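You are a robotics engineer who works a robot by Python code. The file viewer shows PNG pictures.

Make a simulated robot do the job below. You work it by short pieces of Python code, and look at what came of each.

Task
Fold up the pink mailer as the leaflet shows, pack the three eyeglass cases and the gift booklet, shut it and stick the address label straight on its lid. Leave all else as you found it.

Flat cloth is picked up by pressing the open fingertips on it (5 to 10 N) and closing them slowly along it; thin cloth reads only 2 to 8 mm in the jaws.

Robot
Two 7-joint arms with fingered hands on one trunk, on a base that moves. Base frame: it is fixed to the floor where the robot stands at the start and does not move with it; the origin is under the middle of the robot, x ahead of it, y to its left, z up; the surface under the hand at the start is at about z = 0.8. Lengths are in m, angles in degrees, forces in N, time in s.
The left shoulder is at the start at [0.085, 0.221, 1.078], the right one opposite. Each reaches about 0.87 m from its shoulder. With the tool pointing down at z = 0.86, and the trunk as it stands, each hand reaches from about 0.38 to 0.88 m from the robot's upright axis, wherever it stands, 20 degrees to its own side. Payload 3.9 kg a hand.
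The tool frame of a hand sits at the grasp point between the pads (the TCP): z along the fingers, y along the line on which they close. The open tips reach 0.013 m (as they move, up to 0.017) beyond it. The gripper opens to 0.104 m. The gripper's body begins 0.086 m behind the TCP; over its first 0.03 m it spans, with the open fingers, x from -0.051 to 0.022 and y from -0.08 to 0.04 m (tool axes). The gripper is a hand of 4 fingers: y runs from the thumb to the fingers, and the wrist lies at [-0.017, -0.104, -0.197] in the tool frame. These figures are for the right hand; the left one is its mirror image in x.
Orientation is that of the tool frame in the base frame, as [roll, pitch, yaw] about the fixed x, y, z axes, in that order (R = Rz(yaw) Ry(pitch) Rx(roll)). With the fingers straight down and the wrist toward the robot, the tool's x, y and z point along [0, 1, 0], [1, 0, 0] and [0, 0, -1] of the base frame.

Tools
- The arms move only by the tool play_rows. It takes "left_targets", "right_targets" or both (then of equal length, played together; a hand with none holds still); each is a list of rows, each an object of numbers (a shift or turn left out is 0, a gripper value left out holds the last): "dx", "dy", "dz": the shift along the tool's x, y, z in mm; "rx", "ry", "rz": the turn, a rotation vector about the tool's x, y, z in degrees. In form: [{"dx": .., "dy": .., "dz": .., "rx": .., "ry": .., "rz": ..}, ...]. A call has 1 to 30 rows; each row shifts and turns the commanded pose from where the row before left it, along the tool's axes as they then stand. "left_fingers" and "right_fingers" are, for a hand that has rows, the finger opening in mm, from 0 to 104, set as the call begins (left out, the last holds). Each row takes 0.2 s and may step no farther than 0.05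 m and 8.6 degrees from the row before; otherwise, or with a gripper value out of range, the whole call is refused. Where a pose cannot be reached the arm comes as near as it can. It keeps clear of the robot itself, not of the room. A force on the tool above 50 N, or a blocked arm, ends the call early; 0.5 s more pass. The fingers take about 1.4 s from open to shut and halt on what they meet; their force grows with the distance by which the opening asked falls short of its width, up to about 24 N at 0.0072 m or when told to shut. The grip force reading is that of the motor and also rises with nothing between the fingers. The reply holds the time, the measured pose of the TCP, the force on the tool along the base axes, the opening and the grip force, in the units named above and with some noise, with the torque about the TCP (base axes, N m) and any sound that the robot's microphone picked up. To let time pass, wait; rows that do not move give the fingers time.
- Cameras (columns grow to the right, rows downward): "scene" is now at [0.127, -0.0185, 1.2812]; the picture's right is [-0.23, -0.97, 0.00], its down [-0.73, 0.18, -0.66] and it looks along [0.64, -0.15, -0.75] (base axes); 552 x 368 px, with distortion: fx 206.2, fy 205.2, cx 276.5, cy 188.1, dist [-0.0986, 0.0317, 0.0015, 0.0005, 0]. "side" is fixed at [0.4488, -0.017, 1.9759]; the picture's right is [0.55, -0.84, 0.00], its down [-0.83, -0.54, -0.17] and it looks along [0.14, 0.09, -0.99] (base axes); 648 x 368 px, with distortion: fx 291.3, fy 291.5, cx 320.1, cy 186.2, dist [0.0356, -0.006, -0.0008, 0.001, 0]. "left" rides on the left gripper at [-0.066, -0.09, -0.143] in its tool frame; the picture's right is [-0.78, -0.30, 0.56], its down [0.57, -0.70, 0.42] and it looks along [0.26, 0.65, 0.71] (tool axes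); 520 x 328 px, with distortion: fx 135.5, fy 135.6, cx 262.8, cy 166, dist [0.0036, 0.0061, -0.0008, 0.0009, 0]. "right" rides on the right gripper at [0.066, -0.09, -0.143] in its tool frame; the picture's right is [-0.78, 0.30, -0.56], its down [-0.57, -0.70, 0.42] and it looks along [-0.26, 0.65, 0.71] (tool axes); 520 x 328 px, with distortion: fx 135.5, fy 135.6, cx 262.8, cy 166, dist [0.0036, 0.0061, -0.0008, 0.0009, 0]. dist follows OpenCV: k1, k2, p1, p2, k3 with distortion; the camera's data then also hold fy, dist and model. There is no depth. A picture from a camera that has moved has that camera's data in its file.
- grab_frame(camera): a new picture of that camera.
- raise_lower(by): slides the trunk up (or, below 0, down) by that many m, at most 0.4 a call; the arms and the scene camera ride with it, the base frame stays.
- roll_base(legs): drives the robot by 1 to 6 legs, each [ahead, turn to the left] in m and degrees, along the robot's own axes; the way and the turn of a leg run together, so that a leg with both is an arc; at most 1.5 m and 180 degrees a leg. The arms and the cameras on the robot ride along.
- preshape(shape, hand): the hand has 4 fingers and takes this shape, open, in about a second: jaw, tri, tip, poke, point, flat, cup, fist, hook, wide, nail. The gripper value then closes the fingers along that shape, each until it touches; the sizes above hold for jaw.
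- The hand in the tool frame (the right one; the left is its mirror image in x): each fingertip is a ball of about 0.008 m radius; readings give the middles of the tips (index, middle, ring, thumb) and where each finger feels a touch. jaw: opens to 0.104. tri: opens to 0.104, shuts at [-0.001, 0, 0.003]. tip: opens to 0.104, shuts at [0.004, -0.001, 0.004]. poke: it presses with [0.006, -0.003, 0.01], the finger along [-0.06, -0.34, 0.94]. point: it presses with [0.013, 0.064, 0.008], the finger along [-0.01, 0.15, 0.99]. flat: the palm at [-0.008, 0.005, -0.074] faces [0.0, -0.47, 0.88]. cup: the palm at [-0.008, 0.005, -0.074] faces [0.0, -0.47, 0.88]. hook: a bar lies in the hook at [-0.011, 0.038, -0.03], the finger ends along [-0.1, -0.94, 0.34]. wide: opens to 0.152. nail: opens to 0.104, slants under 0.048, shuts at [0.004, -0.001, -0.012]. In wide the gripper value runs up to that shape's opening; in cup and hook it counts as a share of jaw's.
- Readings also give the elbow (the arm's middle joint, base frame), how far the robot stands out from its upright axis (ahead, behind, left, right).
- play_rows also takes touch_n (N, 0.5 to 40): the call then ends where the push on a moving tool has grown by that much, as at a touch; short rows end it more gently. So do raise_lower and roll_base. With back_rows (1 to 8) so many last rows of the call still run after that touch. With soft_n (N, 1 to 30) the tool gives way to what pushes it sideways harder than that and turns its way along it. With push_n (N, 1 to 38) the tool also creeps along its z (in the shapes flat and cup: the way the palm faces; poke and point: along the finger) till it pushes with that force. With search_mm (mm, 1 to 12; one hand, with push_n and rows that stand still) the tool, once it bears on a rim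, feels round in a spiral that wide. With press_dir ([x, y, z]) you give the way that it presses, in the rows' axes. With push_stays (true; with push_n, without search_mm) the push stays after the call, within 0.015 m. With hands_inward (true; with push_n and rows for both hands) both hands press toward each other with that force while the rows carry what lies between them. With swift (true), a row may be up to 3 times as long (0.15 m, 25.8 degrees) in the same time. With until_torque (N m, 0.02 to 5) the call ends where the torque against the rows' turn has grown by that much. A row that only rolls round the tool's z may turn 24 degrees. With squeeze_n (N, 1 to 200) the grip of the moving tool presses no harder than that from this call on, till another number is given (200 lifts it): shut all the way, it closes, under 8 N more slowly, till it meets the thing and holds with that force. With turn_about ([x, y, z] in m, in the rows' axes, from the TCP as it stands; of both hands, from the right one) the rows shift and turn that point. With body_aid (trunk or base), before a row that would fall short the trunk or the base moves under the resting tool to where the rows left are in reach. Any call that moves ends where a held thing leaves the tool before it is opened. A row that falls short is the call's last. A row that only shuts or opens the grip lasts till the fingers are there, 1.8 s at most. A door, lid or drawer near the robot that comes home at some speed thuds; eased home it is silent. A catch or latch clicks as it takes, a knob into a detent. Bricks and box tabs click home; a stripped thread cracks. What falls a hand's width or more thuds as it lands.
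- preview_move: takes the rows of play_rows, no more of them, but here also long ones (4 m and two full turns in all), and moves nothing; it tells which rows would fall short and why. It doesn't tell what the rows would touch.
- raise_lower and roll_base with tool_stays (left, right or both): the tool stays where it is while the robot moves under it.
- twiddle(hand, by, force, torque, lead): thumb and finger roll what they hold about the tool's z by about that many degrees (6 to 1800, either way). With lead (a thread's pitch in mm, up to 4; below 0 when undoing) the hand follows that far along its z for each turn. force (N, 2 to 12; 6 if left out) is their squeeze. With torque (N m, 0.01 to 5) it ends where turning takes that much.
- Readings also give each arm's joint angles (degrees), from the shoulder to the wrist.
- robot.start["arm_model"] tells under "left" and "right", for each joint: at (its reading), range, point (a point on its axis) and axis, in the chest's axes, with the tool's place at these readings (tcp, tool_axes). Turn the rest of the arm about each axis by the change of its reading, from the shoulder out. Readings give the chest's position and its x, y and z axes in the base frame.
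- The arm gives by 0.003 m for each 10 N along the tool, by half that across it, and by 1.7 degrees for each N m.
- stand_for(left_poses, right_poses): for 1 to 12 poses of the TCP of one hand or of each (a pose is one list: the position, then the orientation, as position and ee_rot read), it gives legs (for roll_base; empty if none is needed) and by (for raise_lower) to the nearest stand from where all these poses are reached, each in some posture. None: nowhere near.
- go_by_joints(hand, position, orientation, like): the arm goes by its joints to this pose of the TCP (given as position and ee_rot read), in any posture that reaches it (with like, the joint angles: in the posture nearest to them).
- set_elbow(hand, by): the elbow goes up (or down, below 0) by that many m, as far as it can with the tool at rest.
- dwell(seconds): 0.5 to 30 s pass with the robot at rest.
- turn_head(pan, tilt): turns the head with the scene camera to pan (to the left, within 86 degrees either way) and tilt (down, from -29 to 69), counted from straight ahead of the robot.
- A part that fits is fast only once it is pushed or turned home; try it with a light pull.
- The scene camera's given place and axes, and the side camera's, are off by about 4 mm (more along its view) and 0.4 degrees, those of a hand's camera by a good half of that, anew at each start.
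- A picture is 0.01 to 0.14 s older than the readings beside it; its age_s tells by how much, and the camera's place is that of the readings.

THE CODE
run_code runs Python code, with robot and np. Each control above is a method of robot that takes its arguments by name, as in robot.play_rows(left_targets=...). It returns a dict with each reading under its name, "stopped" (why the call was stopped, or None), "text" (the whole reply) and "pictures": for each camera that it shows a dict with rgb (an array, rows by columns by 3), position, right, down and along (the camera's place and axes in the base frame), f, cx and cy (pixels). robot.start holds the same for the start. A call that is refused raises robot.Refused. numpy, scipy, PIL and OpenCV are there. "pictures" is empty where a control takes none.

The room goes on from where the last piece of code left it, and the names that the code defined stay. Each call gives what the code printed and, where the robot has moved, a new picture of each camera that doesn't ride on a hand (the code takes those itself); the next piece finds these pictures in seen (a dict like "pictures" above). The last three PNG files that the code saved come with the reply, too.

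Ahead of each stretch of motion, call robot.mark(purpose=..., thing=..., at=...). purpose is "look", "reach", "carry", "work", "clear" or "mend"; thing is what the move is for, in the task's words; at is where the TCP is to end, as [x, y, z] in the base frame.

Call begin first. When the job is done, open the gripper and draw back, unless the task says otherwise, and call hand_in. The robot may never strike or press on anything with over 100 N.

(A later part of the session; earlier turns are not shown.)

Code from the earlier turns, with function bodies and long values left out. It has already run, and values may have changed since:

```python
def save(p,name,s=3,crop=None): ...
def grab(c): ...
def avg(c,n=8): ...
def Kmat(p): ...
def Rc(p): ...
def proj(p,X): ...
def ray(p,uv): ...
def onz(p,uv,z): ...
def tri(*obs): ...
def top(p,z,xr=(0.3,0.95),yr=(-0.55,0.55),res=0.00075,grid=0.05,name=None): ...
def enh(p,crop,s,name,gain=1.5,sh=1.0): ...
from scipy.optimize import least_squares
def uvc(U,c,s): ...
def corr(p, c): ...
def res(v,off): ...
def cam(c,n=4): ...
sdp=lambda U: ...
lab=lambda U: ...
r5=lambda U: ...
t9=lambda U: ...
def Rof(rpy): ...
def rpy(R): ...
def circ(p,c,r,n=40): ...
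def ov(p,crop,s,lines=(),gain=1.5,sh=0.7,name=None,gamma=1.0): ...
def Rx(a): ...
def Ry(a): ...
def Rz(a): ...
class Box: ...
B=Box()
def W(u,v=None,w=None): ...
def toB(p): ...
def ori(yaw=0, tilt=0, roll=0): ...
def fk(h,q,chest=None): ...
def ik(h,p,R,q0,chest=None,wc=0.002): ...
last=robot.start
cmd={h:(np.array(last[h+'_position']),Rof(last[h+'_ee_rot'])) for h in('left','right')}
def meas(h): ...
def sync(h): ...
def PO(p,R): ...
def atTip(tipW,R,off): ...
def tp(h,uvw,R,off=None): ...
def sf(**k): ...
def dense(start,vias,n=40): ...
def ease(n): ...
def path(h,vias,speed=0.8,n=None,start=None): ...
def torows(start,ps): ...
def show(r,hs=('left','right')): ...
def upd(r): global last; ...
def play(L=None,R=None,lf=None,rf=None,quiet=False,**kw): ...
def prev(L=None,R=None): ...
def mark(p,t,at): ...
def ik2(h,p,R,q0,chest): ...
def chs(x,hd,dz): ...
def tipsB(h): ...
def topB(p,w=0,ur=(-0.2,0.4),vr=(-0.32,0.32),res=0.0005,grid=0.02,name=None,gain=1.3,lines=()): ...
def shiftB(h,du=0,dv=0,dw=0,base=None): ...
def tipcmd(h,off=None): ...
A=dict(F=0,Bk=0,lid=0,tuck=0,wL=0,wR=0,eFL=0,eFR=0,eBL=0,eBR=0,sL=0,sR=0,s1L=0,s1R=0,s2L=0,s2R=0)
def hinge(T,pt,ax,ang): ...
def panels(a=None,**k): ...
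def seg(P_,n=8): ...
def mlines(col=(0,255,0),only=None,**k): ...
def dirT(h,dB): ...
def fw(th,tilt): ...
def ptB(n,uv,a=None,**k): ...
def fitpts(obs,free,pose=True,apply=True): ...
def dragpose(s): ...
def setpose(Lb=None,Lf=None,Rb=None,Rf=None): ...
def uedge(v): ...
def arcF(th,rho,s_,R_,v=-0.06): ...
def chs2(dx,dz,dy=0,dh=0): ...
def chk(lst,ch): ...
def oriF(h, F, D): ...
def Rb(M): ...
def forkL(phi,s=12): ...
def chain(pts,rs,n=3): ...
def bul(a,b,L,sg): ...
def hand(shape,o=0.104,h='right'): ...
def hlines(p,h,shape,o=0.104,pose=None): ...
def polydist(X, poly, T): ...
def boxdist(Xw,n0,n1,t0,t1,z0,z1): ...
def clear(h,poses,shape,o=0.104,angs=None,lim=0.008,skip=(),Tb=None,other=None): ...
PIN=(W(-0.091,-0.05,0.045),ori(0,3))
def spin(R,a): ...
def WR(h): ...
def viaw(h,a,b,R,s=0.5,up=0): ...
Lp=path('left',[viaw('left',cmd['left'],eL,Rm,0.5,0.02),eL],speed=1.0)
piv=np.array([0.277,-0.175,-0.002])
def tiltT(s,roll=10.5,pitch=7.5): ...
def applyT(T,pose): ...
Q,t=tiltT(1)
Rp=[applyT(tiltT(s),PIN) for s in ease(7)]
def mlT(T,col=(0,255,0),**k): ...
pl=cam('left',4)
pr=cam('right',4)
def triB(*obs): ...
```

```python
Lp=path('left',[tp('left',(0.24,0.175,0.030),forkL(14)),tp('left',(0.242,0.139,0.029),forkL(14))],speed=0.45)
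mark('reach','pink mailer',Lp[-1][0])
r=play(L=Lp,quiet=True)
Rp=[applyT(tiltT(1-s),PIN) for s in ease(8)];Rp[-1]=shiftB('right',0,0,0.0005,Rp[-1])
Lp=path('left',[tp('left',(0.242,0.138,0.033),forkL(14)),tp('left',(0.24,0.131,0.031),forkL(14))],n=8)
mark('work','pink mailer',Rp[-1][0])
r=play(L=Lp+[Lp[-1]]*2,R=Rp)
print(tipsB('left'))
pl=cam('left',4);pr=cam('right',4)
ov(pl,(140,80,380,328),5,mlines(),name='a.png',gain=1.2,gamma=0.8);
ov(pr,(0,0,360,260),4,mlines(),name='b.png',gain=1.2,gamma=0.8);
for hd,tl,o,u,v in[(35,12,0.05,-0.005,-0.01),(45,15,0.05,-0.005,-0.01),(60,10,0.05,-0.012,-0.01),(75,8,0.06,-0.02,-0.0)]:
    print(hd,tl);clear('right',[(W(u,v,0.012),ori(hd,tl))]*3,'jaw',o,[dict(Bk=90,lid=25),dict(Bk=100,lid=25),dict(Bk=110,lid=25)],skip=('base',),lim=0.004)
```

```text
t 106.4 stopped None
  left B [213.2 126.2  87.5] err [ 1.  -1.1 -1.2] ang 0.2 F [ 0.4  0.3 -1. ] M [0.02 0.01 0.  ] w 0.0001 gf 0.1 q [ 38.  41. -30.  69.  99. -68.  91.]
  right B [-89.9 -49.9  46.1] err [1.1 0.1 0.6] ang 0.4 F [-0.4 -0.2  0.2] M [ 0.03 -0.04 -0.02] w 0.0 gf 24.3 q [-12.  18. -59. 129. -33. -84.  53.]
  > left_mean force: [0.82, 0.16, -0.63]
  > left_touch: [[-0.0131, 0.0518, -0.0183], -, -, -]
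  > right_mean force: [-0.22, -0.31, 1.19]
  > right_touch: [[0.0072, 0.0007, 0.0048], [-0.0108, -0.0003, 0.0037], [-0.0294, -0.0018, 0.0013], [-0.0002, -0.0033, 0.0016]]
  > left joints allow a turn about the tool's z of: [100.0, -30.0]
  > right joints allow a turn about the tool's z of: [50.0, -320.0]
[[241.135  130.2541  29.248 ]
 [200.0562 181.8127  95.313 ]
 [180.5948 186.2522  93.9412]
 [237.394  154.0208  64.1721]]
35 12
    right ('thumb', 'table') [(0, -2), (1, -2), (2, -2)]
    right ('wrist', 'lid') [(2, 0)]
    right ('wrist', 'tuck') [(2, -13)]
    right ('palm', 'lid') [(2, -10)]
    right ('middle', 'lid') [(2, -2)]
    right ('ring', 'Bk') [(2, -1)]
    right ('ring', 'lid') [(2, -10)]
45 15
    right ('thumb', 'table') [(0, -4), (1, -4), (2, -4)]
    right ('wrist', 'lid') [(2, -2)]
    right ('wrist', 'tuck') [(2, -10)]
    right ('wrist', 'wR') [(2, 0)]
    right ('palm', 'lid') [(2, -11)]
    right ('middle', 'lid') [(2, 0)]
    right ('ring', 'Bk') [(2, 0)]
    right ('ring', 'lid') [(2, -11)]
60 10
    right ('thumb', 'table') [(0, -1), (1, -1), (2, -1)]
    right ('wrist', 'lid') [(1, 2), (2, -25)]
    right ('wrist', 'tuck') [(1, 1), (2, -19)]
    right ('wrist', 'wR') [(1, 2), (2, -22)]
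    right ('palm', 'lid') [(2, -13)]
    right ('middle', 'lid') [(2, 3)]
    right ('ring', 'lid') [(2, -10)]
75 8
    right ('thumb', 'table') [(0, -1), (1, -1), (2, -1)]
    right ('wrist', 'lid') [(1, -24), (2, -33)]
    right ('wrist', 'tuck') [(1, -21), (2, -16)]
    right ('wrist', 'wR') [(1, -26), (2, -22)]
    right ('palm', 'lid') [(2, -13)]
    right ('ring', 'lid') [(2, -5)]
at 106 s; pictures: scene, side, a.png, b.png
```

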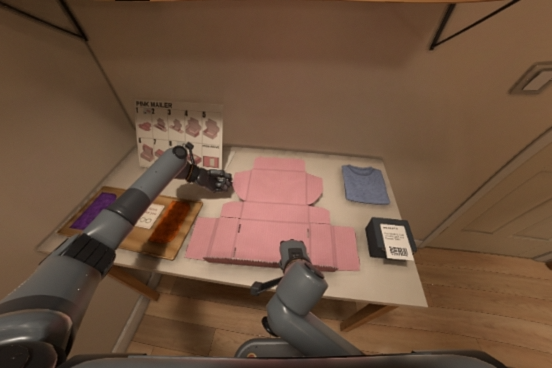

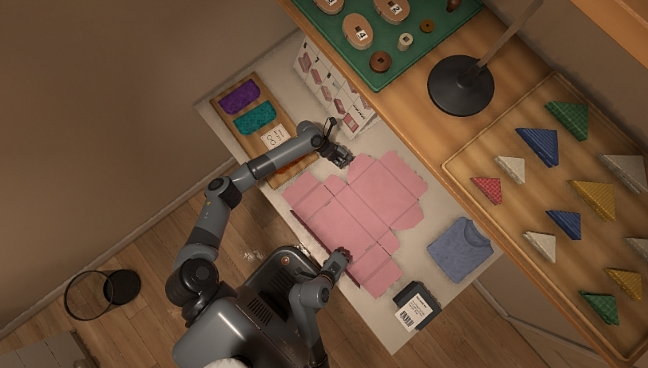

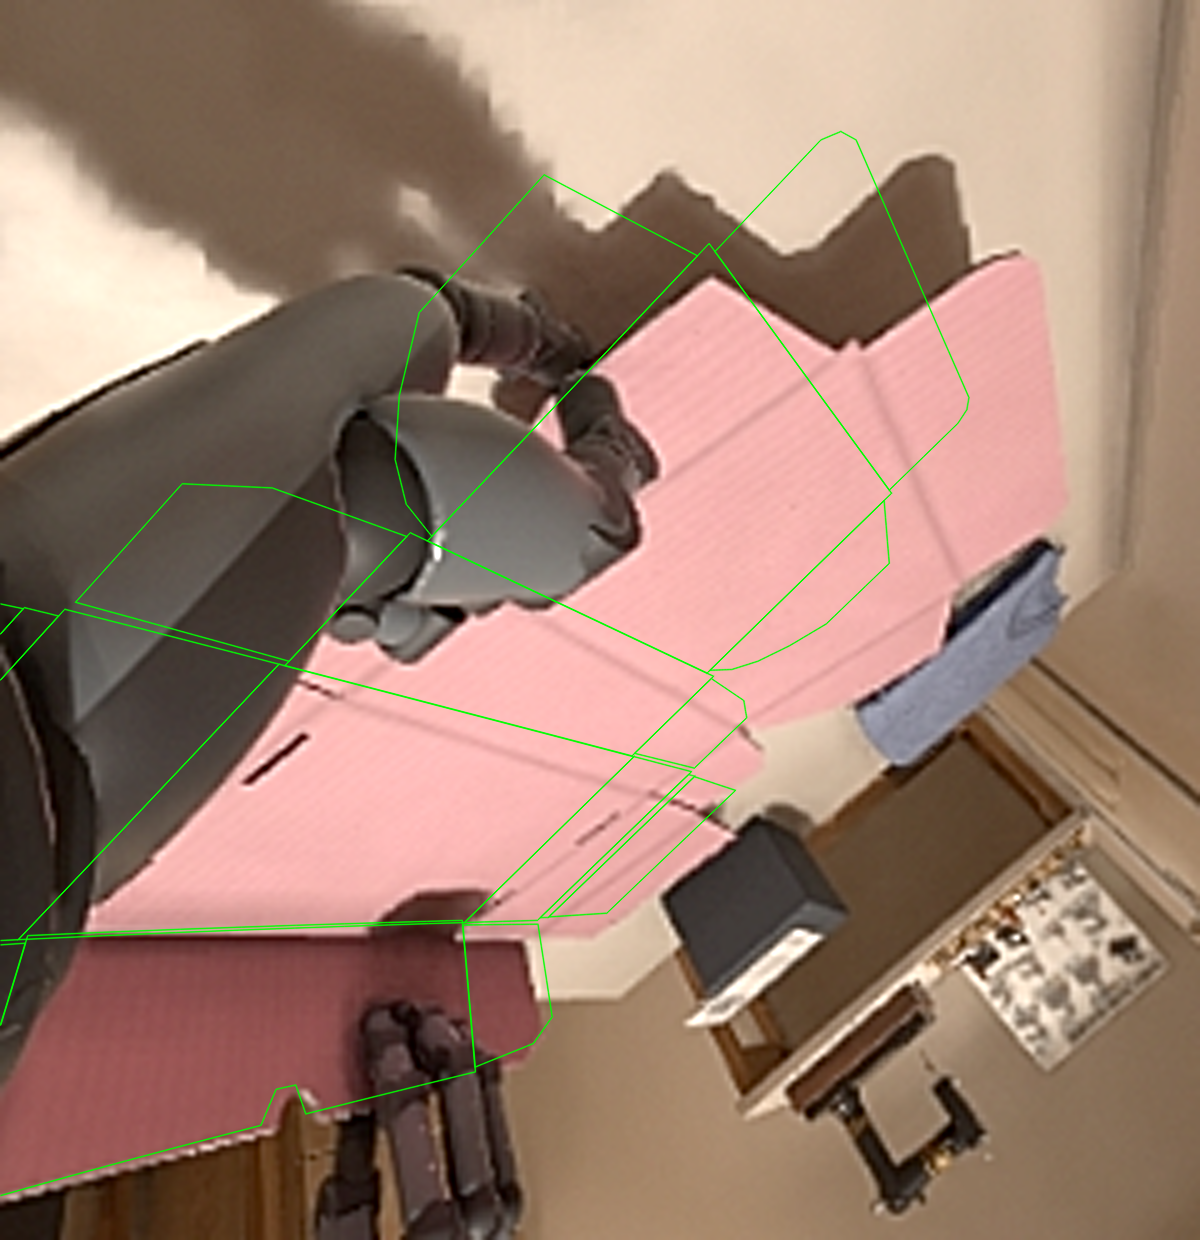

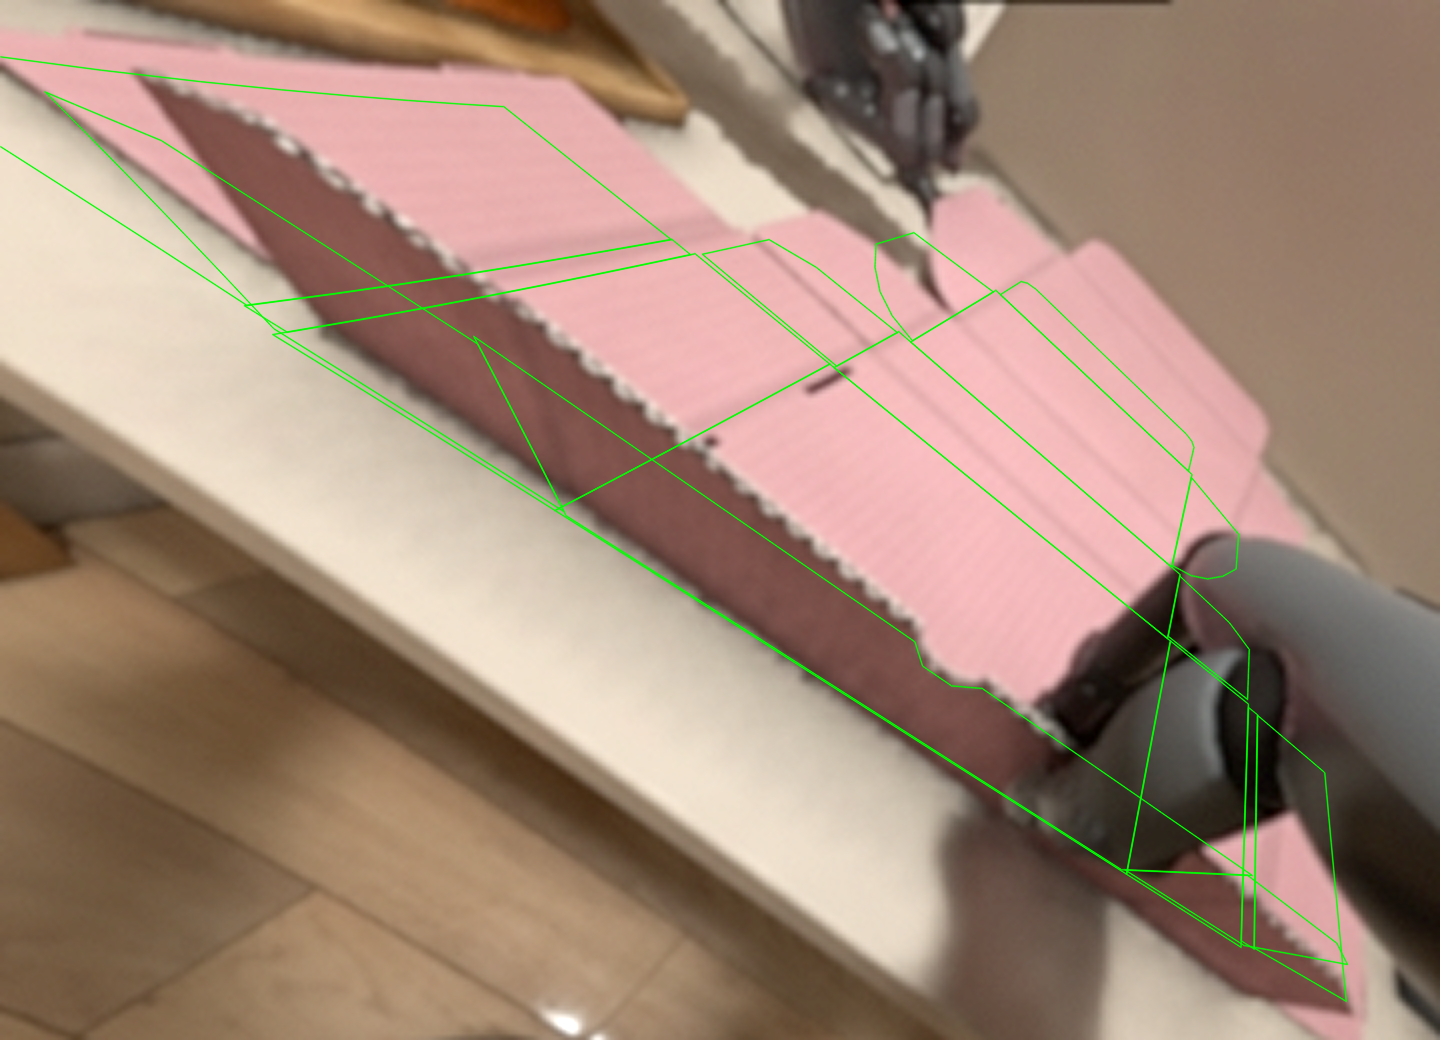

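```python
def fit6(obs,free,tilt=True,apply=True):
    c0=B.c.copy();y0=B.yaw
    def TT(x): return Rz(x[2])@Ry(x[4])@Rx(x[5]),np.array([x[0],x[1],x[3]])/1000
    def f(x):
        a={**A,**dict(zip(free,x[6:]))};Pn=panels(a);r=[];Q,t=TT(x)
        for p,n,uv,px in obs:
            q=(Pn[n][1]@np.array([uv[0],uv[1],uv[2] if len(uv)>2 else 0,1.]))[:3]/1000
            r+=list(proj(p,W(Q@q+t))-px)
        return np.r_[r,x[:3]*0.01,x[3:6]*(0.05 if tilt else 50),0.003*(x[6:]-[A[k] for k in free])]
    s=least_squares(f,np.r_[np.zeros(6),[A[k] for k in free]].astype(float),loss='soft_l1'); x=s.x
    print('du,dv,dyaw',np.round(x[:3],1),'dw,pitch,roll',np.round(x[3:6],1),{k:round(float(v),1) for k,v in zip(free,x[6:])},'res',np.round(s.fun[:2*len(obs)],1))
    if apply:
        B.c=W(x[0]/1000,x[1]/1000,0);B.yaw=y0+x[2];A.update({k:float(v) for k,v in zip(free,x[6:])})
    return x
l_=lambda U:uvc(U,(140,80),5);r_=lambda U:uvc(U,(0,0),4)
obs=[(pl,'wL',(277,175),l_((712,278))),(pl,'lid',(305,111.5),l_((857,345))),(pl,'base',(42,116.5),l_((277,758))),(pl,'base',(42,-116.5),l_((597,829))),
(pr,'wL',(277,175),r_((975,186))),(pr,'lid',(305,111.5),r_((1070,252))),(pr,'base',(42,116.5),r_((829,380))),(pr,'s2L',(72.5,273),r_((570,79))),(pr,'eBL',(134,194),r_((825,211))),(pr,'eFL',(-134,194),r_((135,72))),(pr,'eFL',(-82.5,194),r_((322,330)))]
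x=fit6(obs,['Bk','F','lid','sL'])
print(tipsB('left')[0],toB(meas('right')[0]),B.yaw)
```

```text
du,dv,dyaw [-2.4 -6.3 -4.6] dw,pitch,roll [10.8 -5.2  0.3] {'Bk': 4.2, 'F': 79.8, 'lid': 1.0, 'sL': 0.7} res [-2.4 -0.2 -1.1  1.9 -1.8  0.  -0.9  0.2  2.  -0.  -0.7 -1.   1.   0.1  0.4 -0.  -0.6 -0.3 -0.   0.3  2.6 -6.3]
[231.7905 155.5529  29.248 ] [-0.0838 -0.0505  0.0461] -14.388257796258742
at 106 s; pictures: none, as the robot has not moved
```

```python
p,R=cmd['right']
Rp=path('right',[(p,Rz(7)@R)],n=5)
Lp=path('left',[shiftB('left',0,-0.012,-0.002)],n=5)
r=play(L=Lp+[Lp[-1]]*2,R=Rp)
pl=cam('left',4);pr=cam('right',4)
ov(pl,(140,80,380,328),5,mlT((Ry(-5.2),np.array([0,0,0.009]))),name='a.png',gain=1.2,gamma=0.8);
ov(pr,(0,0,360,260),4,mlT((Ry(-5.2),np.array([0,0,0.009]))),name='b.png',gain=1.2,gamma=0.8);
```

```text
t 108.0 stopped None
  left B [206.3 137.4  84.6] err [ 3.1 -0.9 -2.1] ang 0.2 F [ 0.   0.7 -1.6] M [ 0.01 -0.02  0.03] w 0.0962 gf 0.0 q [ 38.  40. -31.  70.  98. -67.  93.]
  right B [-83.2 -52.4  46.6] err [ 1.7 -1.7  1.1] ang 0.3 F [-0.5 -0.3  0.3] M [ 0.01 -0.06 -0.19] w 0.0 gf 23.7 q [-12.  21. -58. 131. -28. -80.  49.]
  > left_mean force: [0.79, 0.65, -0.45]
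  > left_touch: [[-0.0133, 0.05, -0.0242], -, -, -]
  > right_mean force: [-0.52, -0.52, 0.35]
  > right_touch: [[0.0081, 0.0028, 0.0052], [-0.0097, -0.0006, 0.004], [-0.0281, -0.0056, 0.0], [-0.0006, -0.0019, 0.0016]]
  > left joints allow a turn about the tool's z of: [110.0, -30.0]
  > right joints allow a turn about the tool's z of: [50.0, -320.0]
at 108 s; pictures: scene, side, a.png, b.png
```

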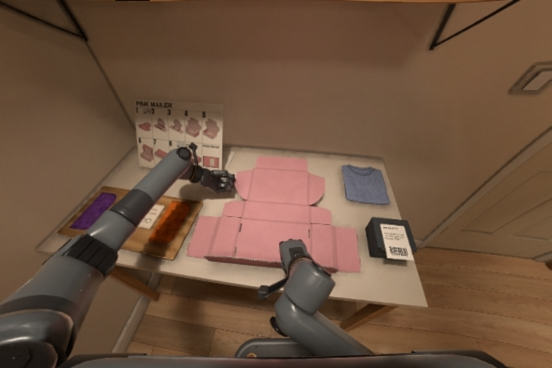

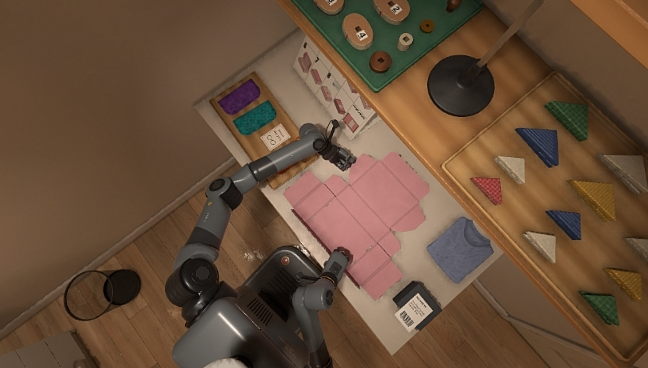

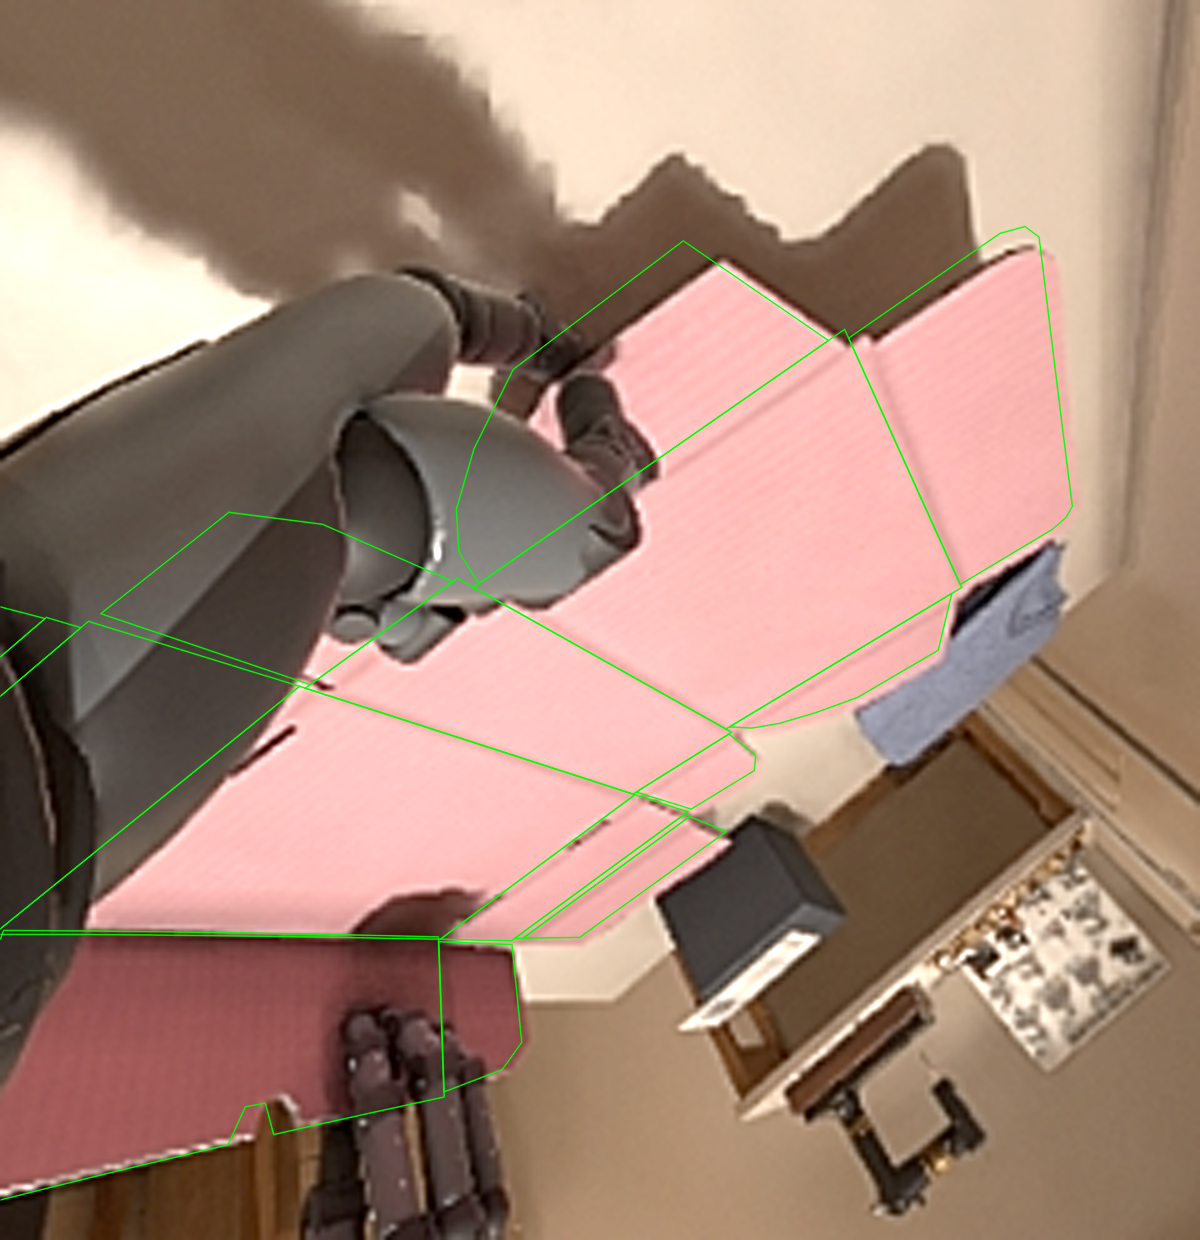

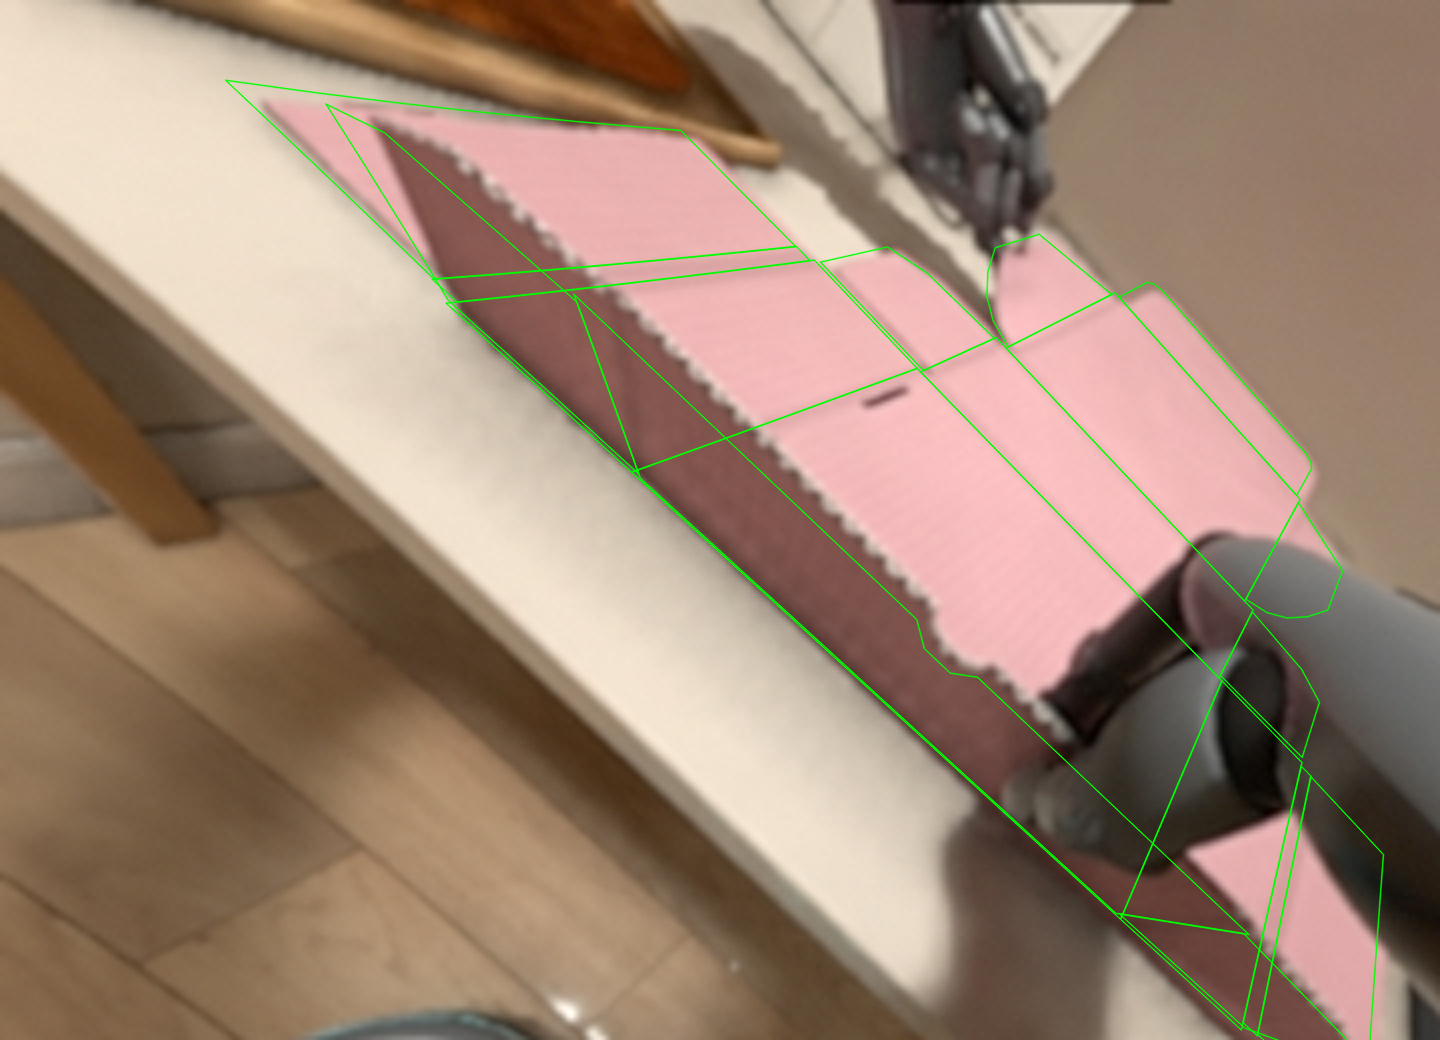

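```python
B.c=W(0,-0.002,0);B.yaw-=0.6;A.update(Bk=4,lid=0,sL=0,F=76)
PR=(W(-0.014,-0.01,0.012),ori(28,5))
clear('right',[PR]*3,'jaw',0.04,[dict(Bk=90,lid=25),dict(Bk=100,lid=25),dict(Bk=110,lid=25)],skip=('base',),lim=0.004)
Rp=[cmd['right']]*2+path('right',[shiftB('right',-0.004,0,0.035),(W(-0.065,-0.04,0.1),ori(15,4)),(W(-0.018,-0.012,0.075),PR[1]),shiftB('right',0,0,0.014,PR)],speed=0.7)
clear('right',Rp,'jaw',0.04,lim=0.004)
```

```text
right ('thumb', 'table') [(0, 2), (1, 2), (2, 2)]
    right ('wrist', 'lid') [(2, -6)]
    right ('wrist', 'tuck') [(2, -24)]
    right ('palm', 'lid') [(2, -7)]
    right ('middle', 'lid') [(2, 0)]
    right ('ring', 'lid') [(2, -7)]
    right clear
at 108 s; pictures: none, as the robot has not moved
```

```python
mark('reach','pink mailer',PR[0])
r=play(R=Rp,rf=40,quiet=True)
r=play(R=path('right',[shiftB('right',0,0,-0.003,PR)],n=4)+[shiftB('right',0,0,-0.003,PR)]*3,push_n=14,press_dir=dirT('right',[0,0,-1]),push_stays=True)
sync('right');print(tipsB('right'),tipsB('left')[0])
pl=cam('left',4);pr=cam('right',4)
ov(pl,(140,80,380,328),5,mlines(Bk=12),name='a.png',gain=1.2,gamma=0.8);
ov(pr,(0,0,400,328),4,mlines(Bk=12),name='b.png',gain=1.2,gamma=0.8);
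```

```text
t 113.5 stopped None
  left B [202.2 143.8  86.4] err [ 0.4  1.4 -0.3] ang 0.2 F [ 0.1  0.7 -2.4] M [-0.01  0.06  0.02] w 0.0 gf 0.0 q [ 38.  40. -31.  70.  98. -67.  93.]
  right B [-14.7 -11.2  14.9] err [-0.7 -1.2  5.9] ang 0.6 F [ 0.9 -1.9 15.2] M [-0.22  0.45  0.08] w 0.0388 gf 0.0 q [ -0.  19. -51. 119. -11. -68.  35.]
  > left_mean force: [0.36, 0.75, -1.55]
  > left_touch: [[-0.0128, 0.0508, -0.02], -, -, -]
  > right_mean force: [-0.83, -1.61, 16.47]
  > right_still pressing with: 14
  > right_touch: [-, -, -, [0.0038, -0.0327, 0.0137]]
  > right joints allow a turn about the tool's z of: [50.0, -260.0]
[[  6.2229   9.3622  13.5223]
 [ 15.3228  -8.1113  13.0656]
 [ 25.0475 -25.9404  17.9543]
 [-39.0689 -23.862    9.1306]] [229.5829 150.4672  28.1548]
at 114 s; pictures: scene, side, a.png, b.png
```

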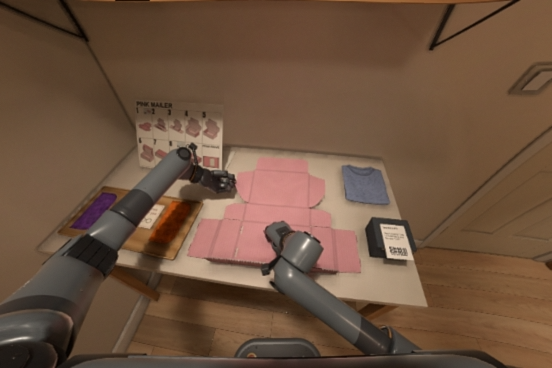

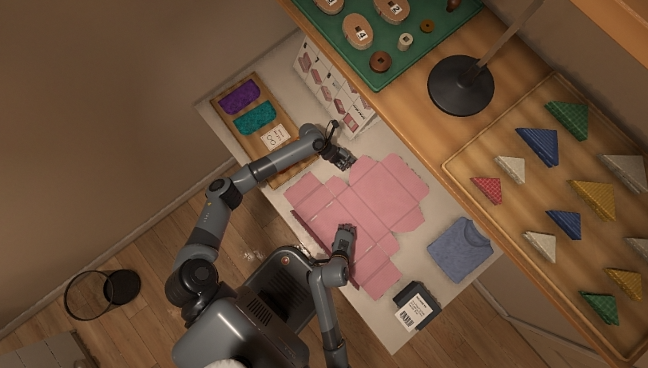

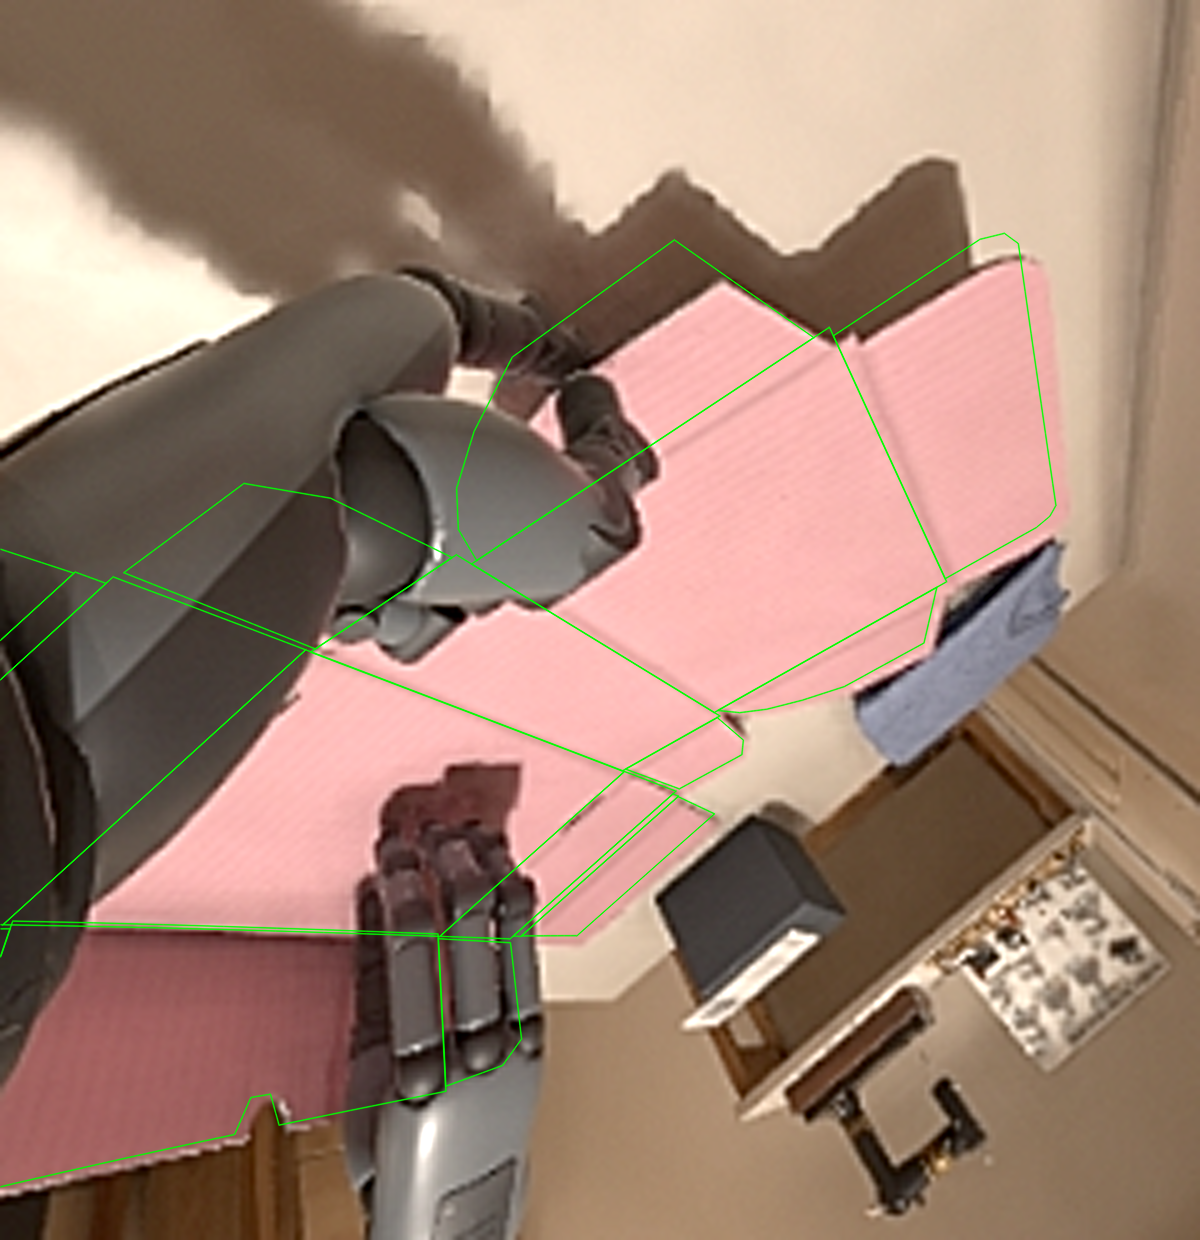

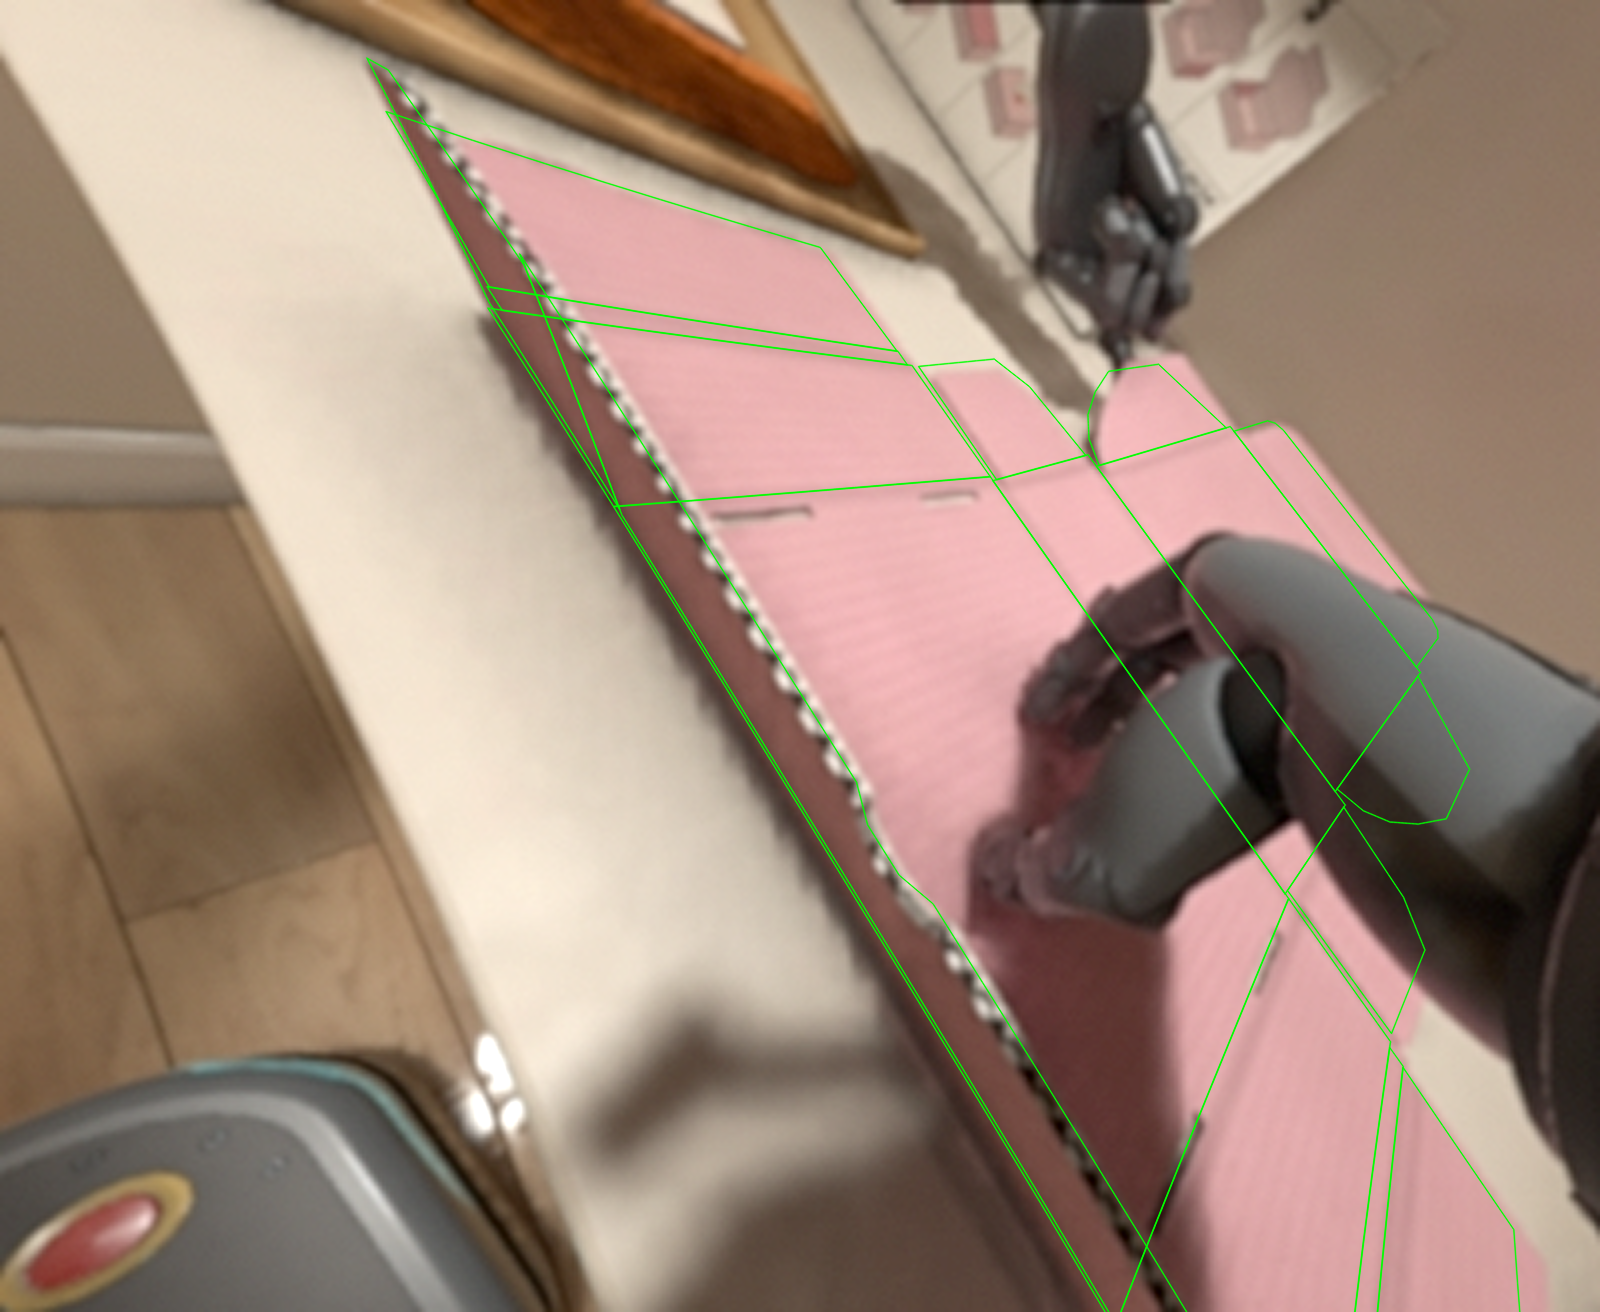

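```python
p,R=cmd['right'];TO=np.array([0,-0.028,0.012]);R2=R@Rx(-6.5)
if toB(p+R2@np.array([0,0.028,0.012]))[2]>toB(p+R@np.array([0,0.028,0.012]))[2]: R2=R@Rx(6.5)
e=(p+R@TO-R2@TO+[0,0,0.0015],R2)
mark('work','pink mailer',e[0])
r=play(R=path('right',[e],n=3)+[e]*3,push_n=16,press_dir=dirT('right',[0,0,-1]),push_stays=True);sync('right');print(tipsB('right'))
B.c=W(0.002,-0.003,0);B.yaw-=0.7
t=tipcmd('left');print(t)
r=play(L=path('left',[tp('left',(t[0]+0.002,0.133,t[2]-0.001),forkL(14))],n=4)+[tp('left',(t[0]+0.002,0.133,t[2]-0.001),forkL(14))])
pl=cam('left',4);pr=cam('right',4)
ov(pl,(140,80,380,328),5,mlines(Bk=12),name='a.png',gain=1.2,gamma=0.8);
ov(pr,(100,0,400,250),5,mlines(Bk=12),name='b.png',gain=1.2,gamma=0.8);
```

```text
t 115.2 stopped None
  left B [202.  143.5  86.7] err [0.3 1.1 0. ] ang 0.3 F [ 0.6  0.3 -2.9] M [0.02 0.01 0.01] w 0.0962 gf 0.1 q [ 38.  40. -31.  70.  99. -67.  93.]
  right B [-10.9  -8.3  12.5] err [ 2.5  2.2 -0.8] ang 1.6 F [ 0.4 -2.1 17.4] M [ 0.18 -0.17 -0.13] w 0.0403 gf 0.0 q [  2.  17. -50. 117.  -6. -74.  33.]
  > left_mean force: [0.09, 0.55, -1.72]
  > left_touch: [[-0.0132, 0.0499, -0.0198], -, -, -]
  > right_mean force: [0.93, -1.86, 15.2]
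  > right_still pressing with: 16
  > right_touch: [[0.0137, 0.0278, 0.0131], [-0.0127, 0.026, 0.0124], -, [0.0054, -0.0344, 0.0123]]
  > right joints allow a turn about the tool's z of: [50.0, -240.0]
[[  8.8916  12.0825   8.2252]
 [ 18.8872  -5.5965   8.1782]
 [ 28.847  -23.3322  12.9319]
 [-37.933  -21.3068   9.4688]]
[0.2252 0.1544 0.029 ]
t 116.5 stopped None
  left B [200.2 131.1  84.5] err [ 0.8  1.8 -1.2] ang 0.3 F [ 0.1  3.6 -1.9] M [0.07 0.03 0.03] w 0.0962 gf 0.1 q [ 43.  36. -32.  63.  99. -72.  87.]
  right B [-12.6  -5.5  12.5] err [ 0.2 -0.   0. ] ang 0.1 F [ 1.  -3.2 18. ] M [ 0.13 -0.16 -0.04] w 0.0388 gf 0.0 q [  2.  17. -50. 117.  -6. -74.  33.]
  > left_touch: [[-0.0128, 0.0446, -0.0373], -, -, -]
  > right_still pressing with: 16
  > right_touch: [[0.0128, 0.0273, 0.0133], [-0.0131, 0.0252, 0.0117], -, [0.0028, -0.0308, 0.0127]]
  > left joints allow a turn about the tool's z of: [100.0, -20.0]
at 117 s; pictures: scene, side, a.png, b.png
```

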